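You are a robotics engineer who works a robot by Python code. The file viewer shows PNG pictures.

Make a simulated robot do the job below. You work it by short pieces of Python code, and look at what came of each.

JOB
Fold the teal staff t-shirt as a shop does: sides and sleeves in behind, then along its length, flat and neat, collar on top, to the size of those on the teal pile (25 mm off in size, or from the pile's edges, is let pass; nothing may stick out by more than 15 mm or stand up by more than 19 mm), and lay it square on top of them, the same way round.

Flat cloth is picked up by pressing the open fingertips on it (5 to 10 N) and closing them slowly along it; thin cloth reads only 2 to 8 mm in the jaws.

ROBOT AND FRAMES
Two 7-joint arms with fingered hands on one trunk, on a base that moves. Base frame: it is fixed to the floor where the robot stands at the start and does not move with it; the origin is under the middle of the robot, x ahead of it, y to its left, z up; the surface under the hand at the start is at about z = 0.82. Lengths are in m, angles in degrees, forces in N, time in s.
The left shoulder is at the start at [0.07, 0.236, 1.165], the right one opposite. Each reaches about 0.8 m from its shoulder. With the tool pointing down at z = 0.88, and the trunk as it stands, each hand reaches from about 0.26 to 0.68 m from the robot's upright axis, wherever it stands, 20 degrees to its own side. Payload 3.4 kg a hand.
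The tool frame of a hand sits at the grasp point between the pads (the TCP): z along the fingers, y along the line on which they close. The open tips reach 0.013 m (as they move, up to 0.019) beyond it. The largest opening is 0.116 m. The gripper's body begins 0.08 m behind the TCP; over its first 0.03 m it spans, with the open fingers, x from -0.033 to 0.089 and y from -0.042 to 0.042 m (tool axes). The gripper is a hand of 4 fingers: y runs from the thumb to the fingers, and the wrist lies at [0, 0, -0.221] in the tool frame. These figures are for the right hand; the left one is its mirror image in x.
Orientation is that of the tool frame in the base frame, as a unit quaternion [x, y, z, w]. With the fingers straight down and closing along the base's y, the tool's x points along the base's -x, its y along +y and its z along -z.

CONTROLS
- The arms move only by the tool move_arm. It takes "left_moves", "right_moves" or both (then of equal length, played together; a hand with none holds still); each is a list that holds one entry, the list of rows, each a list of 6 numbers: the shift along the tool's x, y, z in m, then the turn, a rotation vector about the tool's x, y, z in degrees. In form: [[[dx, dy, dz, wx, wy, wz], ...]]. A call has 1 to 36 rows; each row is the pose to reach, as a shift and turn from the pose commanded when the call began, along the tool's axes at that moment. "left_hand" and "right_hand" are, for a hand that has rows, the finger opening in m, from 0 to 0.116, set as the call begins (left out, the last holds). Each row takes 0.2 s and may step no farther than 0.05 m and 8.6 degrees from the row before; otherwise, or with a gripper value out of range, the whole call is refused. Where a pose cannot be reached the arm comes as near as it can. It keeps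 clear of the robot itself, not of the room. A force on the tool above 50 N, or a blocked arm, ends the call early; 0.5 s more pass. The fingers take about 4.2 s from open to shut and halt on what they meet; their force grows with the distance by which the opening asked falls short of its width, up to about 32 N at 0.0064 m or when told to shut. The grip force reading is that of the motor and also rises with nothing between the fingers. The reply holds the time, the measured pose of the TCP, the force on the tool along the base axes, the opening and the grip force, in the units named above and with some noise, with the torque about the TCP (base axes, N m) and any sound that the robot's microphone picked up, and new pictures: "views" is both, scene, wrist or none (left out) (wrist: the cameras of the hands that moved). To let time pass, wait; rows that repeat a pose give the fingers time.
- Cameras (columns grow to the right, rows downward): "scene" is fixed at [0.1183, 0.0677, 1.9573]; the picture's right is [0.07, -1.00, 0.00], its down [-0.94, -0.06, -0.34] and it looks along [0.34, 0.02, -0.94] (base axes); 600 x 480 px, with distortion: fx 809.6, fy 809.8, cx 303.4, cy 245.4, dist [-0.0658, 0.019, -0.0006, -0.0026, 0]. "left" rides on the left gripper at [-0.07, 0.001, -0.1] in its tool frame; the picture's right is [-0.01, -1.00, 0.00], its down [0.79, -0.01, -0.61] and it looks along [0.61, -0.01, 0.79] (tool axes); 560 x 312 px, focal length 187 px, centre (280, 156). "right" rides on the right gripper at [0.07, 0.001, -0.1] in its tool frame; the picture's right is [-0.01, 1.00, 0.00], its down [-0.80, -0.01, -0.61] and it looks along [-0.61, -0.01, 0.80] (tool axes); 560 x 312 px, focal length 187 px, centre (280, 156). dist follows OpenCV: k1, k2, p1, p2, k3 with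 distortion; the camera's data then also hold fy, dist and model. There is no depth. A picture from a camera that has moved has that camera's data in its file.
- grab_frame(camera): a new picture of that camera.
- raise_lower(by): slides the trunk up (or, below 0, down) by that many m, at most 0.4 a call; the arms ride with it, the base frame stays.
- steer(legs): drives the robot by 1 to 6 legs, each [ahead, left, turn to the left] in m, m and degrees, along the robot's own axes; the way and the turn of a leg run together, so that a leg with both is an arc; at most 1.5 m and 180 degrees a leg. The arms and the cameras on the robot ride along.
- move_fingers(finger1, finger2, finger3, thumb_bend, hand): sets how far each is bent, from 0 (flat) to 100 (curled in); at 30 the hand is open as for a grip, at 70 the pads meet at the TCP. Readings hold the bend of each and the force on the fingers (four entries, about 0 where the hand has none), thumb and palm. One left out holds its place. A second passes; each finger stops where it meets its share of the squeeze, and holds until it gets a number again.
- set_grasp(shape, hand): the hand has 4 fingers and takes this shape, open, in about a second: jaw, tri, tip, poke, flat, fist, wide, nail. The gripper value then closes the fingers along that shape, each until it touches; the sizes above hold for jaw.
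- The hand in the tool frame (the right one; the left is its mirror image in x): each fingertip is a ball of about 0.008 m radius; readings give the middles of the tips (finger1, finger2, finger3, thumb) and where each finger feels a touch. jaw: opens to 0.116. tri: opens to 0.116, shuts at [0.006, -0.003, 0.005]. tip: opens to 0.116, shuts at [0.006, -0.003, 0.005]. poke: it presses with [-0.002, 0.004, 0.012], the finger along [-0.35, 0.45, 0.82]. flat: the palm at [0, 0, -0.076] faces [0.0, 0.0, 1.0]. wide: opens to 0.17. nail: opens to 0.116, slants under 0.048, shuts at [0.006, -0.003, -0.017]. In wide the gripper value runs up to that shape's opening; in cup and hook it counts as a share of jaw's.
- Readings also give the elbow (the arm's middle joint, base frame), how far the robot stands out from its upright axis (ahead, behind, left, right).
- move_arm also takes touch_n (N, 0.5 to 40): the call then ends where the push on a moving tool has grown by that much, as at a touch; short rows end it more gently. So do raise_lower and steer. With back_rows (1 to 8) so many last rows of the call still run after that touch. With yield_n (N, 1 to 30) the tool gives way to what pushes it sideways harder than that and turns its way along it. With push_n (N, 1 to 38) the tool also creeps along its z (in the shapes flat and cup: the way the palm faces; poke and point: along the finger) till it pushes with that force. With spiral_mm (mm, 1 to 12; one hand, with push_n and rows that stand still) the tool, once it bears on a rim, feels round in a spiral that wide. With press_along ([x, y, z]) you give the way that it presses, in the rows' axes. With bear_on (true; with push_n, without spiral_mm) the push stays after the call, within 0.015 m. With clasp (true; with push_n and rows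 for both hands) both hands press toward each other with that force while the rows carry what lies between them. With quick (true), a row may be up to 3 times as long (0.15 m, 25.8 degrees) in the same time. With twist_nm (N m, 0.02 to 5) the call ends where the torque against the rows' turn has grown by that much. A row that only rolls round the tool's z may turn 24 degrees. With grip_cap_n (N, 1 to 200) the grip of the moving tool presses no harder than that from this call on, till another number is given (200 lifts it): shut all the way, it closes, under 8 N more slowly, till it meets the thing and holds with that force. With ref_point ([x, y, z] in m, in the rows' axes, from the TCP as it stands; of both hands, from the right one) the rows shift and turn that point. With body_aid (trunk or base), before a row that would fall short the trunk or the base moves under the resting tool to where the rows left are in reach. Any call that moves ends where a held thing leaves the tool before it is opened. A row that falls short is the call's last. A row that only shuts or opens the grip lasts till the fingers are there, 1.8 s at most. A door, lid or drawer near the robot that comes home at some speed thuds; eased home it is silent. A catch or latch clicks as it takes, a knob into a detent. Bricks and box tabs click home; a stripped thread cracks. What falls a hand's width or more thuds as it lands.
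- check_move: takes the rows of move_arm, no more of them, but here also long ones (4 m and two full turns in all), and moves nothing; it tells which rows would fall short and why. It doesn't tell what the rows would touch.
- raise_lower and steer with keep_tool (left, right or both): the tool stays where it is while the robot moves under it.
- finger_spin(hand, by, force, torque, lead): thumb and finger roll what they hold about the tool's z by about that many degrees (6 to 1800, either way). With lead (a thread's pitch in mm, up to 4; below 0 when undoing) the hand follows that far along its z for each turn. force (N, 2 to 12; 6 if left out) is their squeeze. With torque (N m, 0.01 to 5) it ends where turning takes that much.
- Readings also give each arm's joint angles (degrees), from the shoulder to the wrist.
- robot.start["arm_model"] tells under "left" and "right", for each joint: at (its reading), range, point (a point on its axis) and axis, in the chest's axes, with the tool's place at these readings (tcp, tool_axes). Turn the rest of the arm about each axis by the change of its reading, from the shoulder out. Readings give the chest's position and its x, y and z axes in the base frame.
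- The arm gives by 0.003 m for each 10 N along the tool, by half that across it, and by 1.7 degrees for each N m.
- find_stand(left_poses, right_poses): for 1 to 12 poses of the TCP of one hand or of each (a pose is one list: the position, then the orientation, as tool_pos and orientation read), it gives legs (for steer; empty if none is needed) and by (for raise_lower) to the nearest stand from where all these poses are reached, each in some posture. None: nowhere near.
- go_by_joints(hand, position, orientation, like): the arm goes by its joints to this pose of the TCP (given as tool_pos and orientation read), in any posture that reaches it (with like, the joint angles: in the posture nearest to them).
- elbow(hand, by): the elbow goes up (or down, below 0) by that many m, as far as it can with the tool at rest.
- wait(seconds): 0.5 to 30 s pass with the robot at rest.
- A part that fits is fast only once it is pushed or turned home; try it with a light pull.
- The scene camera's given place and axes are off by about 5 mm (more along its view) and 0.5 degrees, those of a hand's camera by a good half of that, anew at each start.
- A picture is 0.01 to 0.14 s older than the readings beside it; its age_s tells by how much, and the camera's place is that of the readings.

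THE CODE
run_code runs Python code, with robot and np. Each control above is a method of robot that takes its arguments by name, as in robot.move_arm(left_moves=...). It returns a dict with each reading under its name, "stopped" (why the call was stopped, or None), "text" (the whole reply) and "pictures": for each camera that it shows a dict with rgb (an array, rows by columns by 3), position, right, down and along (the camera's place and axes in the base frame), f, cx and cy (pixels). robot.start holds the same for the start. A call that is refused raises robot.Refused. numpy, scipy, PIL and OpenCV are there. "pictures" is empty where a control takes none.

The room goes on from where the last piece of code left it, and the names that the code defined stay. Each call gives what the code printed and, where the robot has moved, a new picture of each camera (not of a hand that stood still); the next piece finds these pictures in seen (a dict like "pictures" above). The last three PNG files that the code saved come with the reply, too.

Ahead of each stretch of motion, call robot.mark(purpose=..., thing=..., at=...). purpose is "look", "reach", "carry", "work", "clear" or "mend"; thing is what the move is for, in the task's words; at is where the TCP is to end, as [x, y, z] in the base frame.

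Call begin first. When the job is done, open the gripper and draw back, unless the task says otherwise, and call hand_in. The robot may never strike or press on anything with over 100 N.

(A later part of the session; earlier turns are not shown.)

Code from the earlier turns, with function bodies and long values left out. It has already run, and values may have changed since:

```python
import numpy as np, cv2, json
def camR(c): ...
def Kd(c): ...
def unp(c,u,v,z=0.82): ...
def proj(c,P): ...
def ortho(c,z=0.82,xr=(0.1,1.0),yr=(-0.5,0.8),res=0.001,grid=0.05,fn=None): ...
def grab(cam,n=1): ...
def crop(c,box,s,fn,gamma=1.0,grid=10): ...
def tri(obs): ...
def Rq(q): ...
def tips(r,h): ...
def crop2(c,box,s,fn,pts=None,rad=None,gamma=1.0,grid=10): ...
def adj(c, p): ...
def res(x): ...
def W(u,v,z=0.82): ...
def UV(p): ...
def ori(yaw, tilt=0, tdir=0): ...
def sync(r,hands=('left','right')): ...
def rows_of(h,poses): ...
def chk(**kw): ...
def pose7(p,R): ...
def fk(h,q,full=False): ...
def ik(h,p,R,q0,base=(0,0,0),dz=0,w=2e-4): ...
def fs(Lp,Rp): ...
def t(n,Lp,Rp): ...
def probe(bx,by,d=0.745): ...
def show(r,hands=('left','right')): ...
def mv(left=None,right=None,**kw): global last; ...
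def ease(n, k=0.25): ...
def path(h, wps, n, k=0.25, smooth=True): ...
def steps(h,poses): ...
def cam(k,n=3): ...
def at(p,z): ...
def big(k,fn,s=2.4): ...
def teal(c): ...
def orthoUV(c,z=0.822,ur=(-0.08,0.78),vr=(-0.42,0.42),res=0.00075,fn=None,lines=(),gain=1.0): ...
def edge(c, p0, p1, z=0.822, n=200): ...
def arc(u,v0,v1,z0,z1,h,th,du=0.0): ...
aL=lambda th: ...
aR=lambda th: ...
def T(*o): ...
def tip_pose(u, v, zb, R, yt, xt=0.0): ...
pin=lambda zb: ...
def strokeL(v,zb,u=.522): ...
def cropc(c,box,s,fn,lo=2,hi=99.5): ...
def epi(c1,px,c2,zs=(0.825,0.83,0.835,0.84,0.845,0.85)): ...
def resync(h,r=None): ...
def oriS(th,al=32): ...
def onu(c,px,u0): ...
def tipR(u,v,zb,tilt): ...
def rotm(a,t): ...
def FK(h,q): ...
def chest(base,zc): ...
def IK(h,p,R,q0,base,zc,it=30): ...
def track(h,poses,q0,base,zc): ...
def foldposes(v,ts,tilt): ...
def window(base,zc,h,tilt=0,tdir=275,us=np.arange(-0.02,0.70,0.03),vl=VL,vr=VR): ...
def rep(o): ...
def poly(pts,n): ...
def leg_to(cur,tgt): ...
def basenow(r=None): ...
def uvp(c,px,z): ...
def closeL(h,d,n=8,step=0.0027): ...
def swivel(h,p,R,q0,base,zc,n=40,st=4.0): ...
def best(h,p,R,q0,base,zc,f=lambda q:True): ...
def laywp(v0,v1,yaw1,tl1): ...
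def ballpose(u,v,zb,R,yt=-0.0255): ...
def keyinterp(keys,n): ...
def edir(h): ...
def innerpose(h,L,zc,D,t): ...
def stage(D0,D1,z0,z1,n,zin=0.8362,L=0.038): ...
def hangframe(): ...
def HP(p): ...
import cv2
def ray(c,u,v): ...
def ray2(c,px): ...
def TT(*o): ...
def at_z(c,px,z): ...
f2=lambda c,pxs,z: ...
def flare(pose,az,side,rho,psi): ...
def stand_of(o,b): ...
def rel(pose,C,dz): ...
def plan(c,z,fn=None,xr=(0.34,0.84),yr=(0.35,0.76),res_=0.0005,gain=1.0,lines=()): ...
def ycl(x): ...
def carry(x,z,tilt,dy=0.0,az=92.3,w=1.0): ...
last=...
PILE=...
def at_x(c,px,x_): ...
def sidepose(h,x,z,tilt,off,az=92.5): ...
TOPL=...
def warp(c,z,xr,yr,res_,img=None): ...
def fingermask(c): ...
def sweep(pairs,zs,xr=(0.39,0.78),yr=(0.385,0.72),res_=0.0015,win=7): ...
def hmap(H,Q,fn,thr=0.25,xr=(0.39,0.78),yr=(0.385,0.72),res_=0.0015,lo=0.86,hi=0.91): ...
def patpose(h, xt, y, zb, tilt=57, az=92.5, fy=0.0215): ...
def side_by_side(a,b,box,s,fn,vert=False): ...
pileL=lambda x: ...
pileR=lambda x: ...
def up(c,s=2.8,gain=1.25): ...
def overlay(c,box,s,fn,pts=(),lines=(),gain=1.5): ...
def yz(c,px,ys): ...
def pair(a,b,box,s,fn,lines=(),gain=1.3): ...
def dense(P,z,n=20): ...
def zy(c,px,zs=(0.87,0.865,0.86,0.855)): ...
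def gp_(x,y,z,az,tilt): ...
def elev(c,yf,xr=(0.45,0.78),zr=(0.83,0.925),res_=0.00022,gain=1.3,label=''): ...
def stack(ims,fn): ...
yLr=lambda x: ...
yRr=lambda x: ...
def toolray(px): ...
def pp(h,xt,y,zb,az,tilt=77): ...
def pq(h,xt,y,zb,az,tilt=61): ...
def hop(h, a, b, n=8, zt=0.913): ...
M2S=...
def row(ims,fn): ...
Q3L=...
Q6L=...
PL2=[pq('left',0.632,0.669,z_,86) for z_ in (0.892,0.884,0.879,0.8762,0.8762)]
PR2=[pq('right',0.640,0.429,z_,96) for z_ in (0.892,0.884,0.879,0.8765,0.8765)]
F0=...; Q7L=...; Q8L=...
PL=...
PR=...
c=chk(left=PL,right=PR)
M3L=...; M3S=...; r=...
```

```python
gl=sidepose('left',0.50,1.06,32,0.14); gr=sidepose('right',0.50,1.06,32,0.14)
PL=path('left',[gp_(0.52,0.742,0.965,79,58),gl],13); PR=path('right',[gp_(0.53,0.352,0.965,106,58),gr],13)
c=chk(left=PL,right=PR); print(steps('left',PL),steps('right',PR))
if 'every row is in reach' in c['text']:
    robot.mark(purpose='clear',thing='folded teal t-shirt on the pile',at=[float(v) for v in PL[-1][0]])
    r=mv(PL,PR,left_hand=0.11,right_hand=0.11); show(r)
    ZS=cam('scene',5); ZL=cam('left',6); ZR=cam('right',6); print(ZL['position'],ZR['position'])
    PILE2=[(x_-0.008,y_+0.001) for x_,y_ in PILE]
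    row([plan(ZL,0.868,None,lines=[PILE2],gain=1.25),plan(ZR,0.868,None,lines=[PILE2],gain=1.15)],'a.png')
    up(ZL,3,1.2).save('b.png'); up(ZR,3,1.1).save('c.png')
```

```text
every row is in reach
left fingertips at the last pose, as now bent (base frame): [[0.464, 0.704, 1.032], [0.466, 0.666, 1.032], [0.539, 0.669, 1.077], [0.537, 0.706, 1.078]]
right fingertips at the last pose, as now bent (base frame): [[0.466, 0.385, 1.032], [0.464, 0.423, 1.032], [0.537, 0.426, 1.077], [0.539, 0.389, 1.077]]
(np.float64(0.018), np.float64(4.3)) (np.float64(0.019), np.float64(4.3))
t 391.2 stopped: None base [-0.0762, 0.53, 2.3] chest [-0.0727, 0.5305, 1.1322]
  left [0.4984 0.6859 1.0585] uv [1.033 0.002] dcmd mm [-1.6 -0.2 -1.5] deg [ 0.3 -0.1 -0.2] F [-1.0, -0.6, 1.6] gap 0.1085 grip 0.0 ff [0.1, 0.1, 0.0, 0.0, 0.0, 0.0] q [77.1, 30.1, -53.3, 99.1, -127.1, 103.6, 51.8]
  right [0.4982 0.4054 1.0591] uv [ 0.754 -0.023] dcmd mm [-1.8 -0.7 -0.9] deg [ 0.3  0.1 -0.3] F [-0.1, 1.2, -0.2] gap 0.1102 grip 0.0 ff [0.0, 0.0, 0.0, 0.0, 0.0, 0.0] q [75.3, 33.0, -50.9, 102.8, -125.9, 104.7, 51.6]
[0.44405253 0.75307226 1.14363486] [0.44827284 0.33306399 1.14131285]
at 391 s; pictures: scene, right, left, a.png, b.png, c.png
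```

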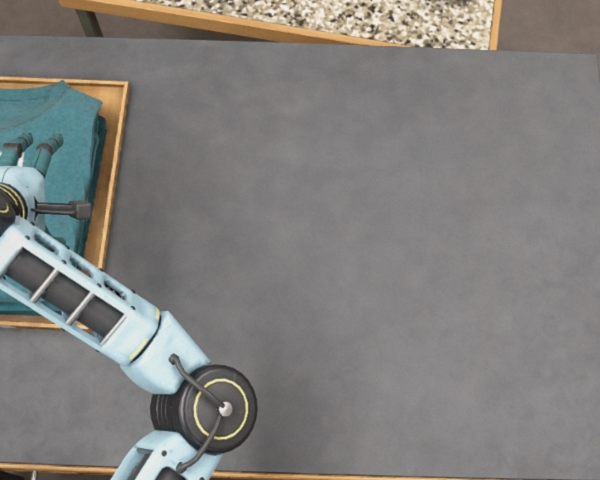

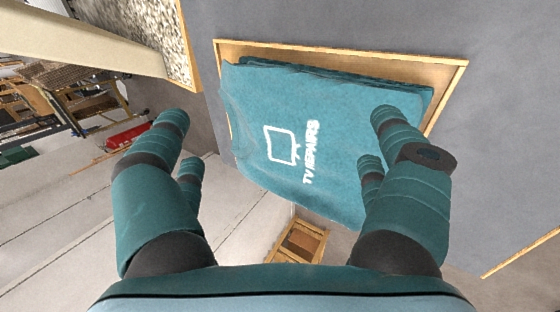

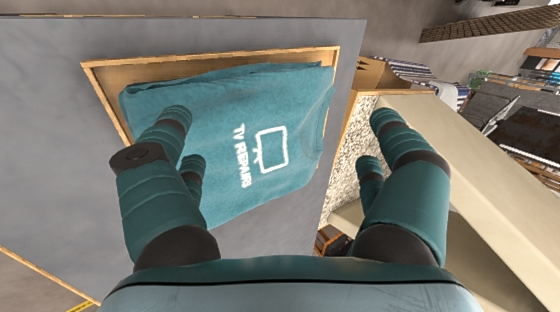

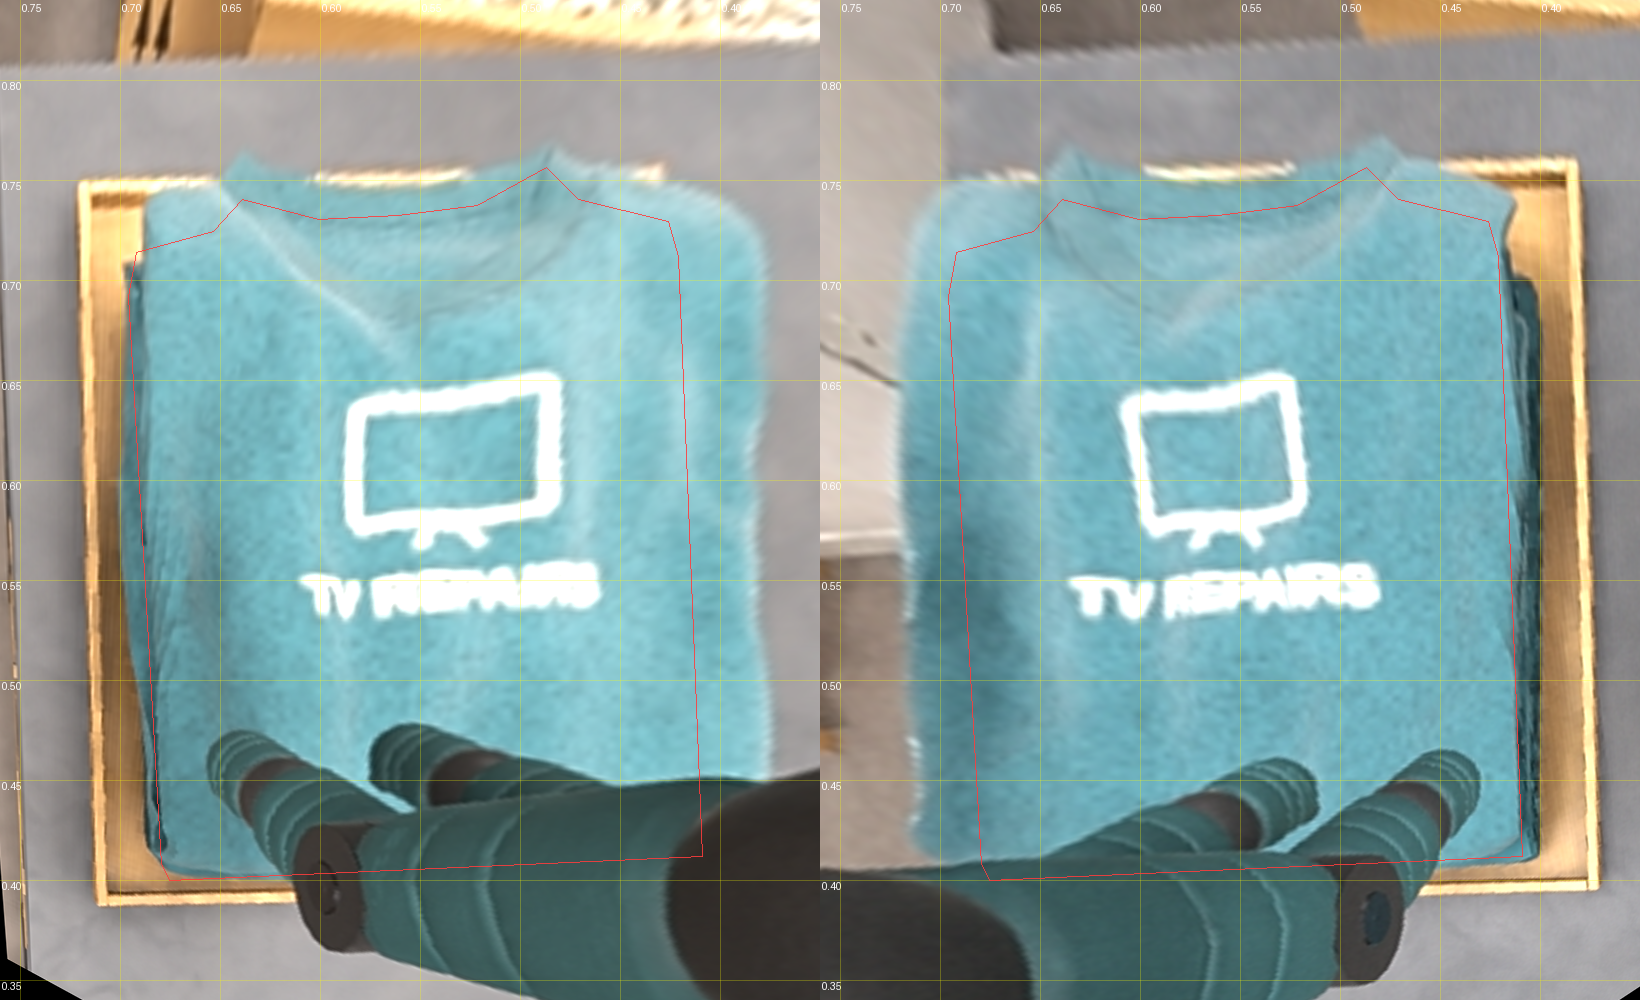

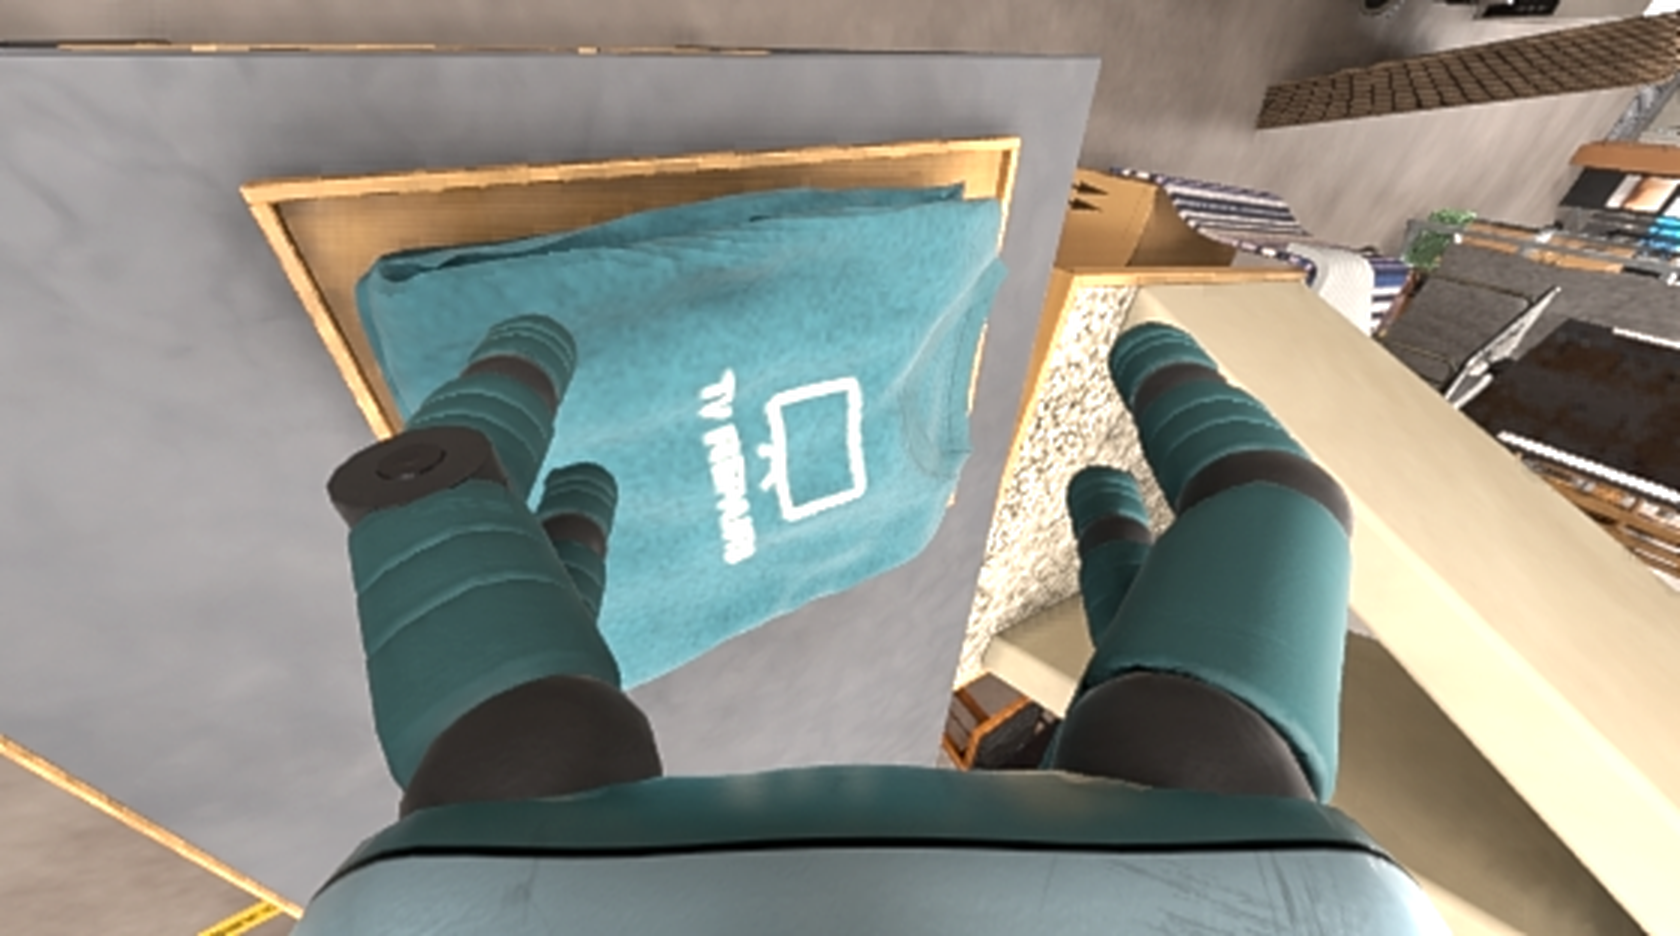

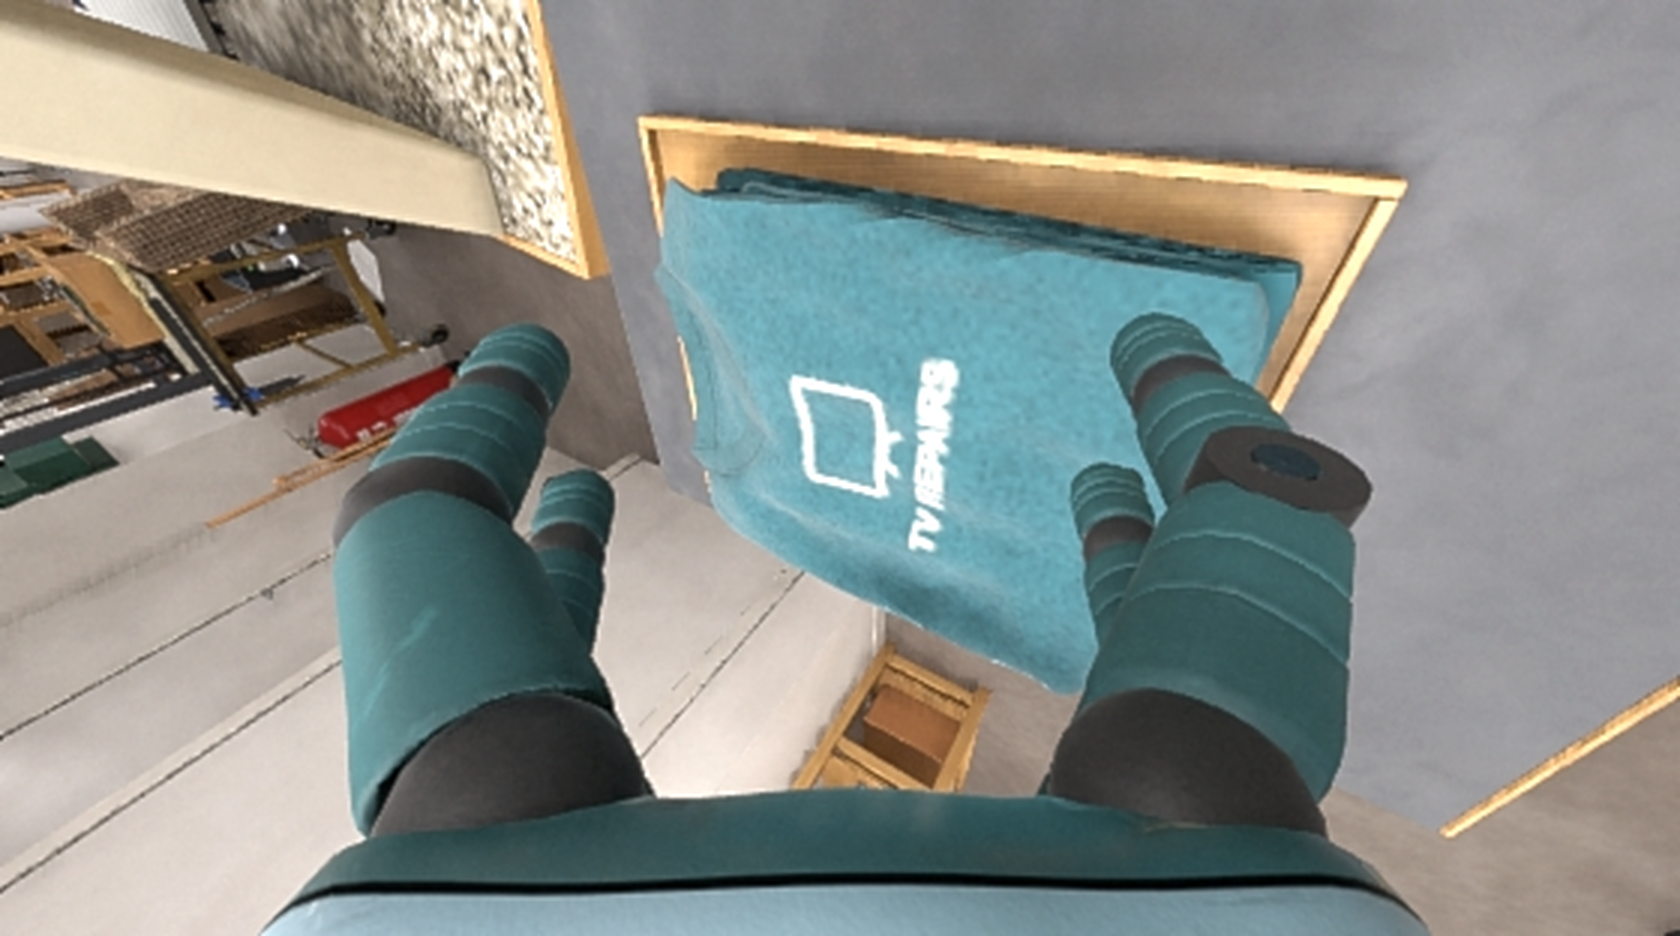

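```python
k=dict(xr=(0.39,0.79),res_=0.0003,lines=[PILE2])
row([plan(ZL,0.865,None,yr=(0.66,0.73),gain=1.6,**k),plan(TOPL,0.865,None,yr=(0.66,0.73),gain=1.6,**k),plan(M3L,0.865,None,yr=(0.66,0.73),gain=1.6,**k),plan(Q8L,0.865,None,yr=(0.66,0.73),gain=1.6,**k),plan(ZR,0.872,None,yr=(0.375,0.445),gain=1.5,**k),plan(M3S,0.872,None,yr=(0.375,0.445),gain=1.6,**k)],'a.png')
# tray rim as a common reference: outer top edge in several views
def edge_y(c,z,x,y0,y1):
    ys=np.arange(y0,y1,0.0002*np.sign(y1-y0)); q=np.array(proj(c,np.stack([np.full(len(ys),x),ys,np.full(len(ys),z)],1)),np.float32)
    v=cv2.remap(np.float32(c['rgb']),q[None,:,0],q[None,:,1],cv2.INTER_LINEAR)[0]; s=(v[:,0]-v[:,2])/v.sum(1); return ys,s
for n,c_ in (('ZL',ZL),('TOPL',TOPL),('Q6L',Q6L),('Q3L',Q3L),('Q7L',Q7L),('M3L',M3L)):
    out=[]
    for x_ in (0.62,0.66):
        ys,s=edge_y(c_,0.833,x_,0.75,0.69); i=np.argmax(s>0.10); out.append(round(float(ys[i]),4))
    print(n,'rim outer',out)
for x_ in np.arange(0.46,0.72,0.02):
    ys,s=edge_y(ZL,0.865,x_,0.708,0.67); i=np.argmax(s<0.0); print(round(x_,2),round(float(ys[i]),4),round(float(ys[i]-(0.680+0.05*(x_-0.42)))*1000,1))
```

```text
ZL rim outer [0.7154, 0.7158]
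TOPL rim outer [0.7154, 0.7158]
code179:6: RuntimeWarning: invalid value encountered in divide
  v=cv2.remap(np.float32(c['rgb']),q[None,:,0],q[None,:,1],cv2.INTER_LINEAR)[0]; s=(v[:,0]-v[:,2])/v.sum(1); return ys,s
Q6L rim outer [0.7172, 0.7184]
Q3L rim outer [0.717, 0.7182]
Q7L rim outer [0.7172, 0.718]
M3L rim outer [0.7254, 0.727]
0.46 0.6868 4.8
0.48 0.6882 5.2
0.5 0.691 7.0
0.52 0.6946 9.6
0.54 0.6962 10.2
0.56 0.6988 11.8
0.58 0.6992 11.2
0.6 0.6998 10.8
0.62 0.6976 7.6
0.64 0.6976 6.6
0.66 0.6964 4.4
0.68 0.6952 2.2
0.7 0.6952 1.2
at 391 s; pictures: a.png
```

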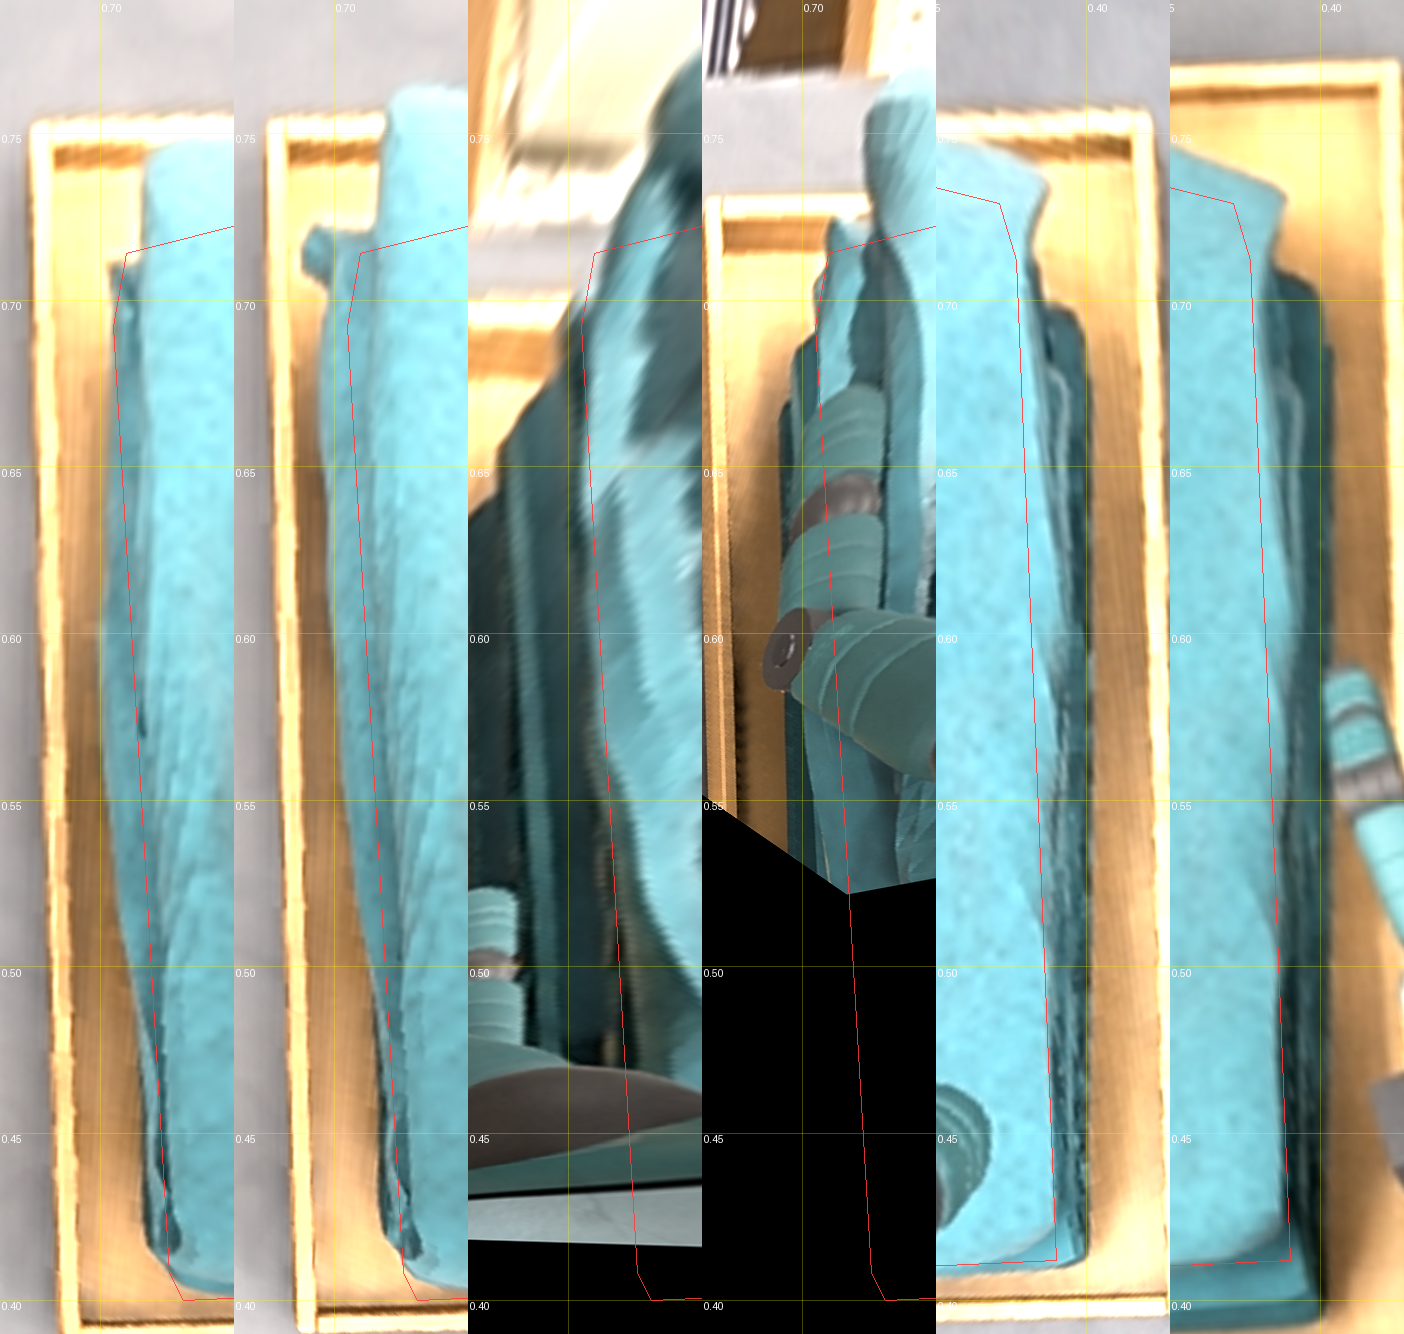

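Request:
hand_in()

```text
Handed in.
```

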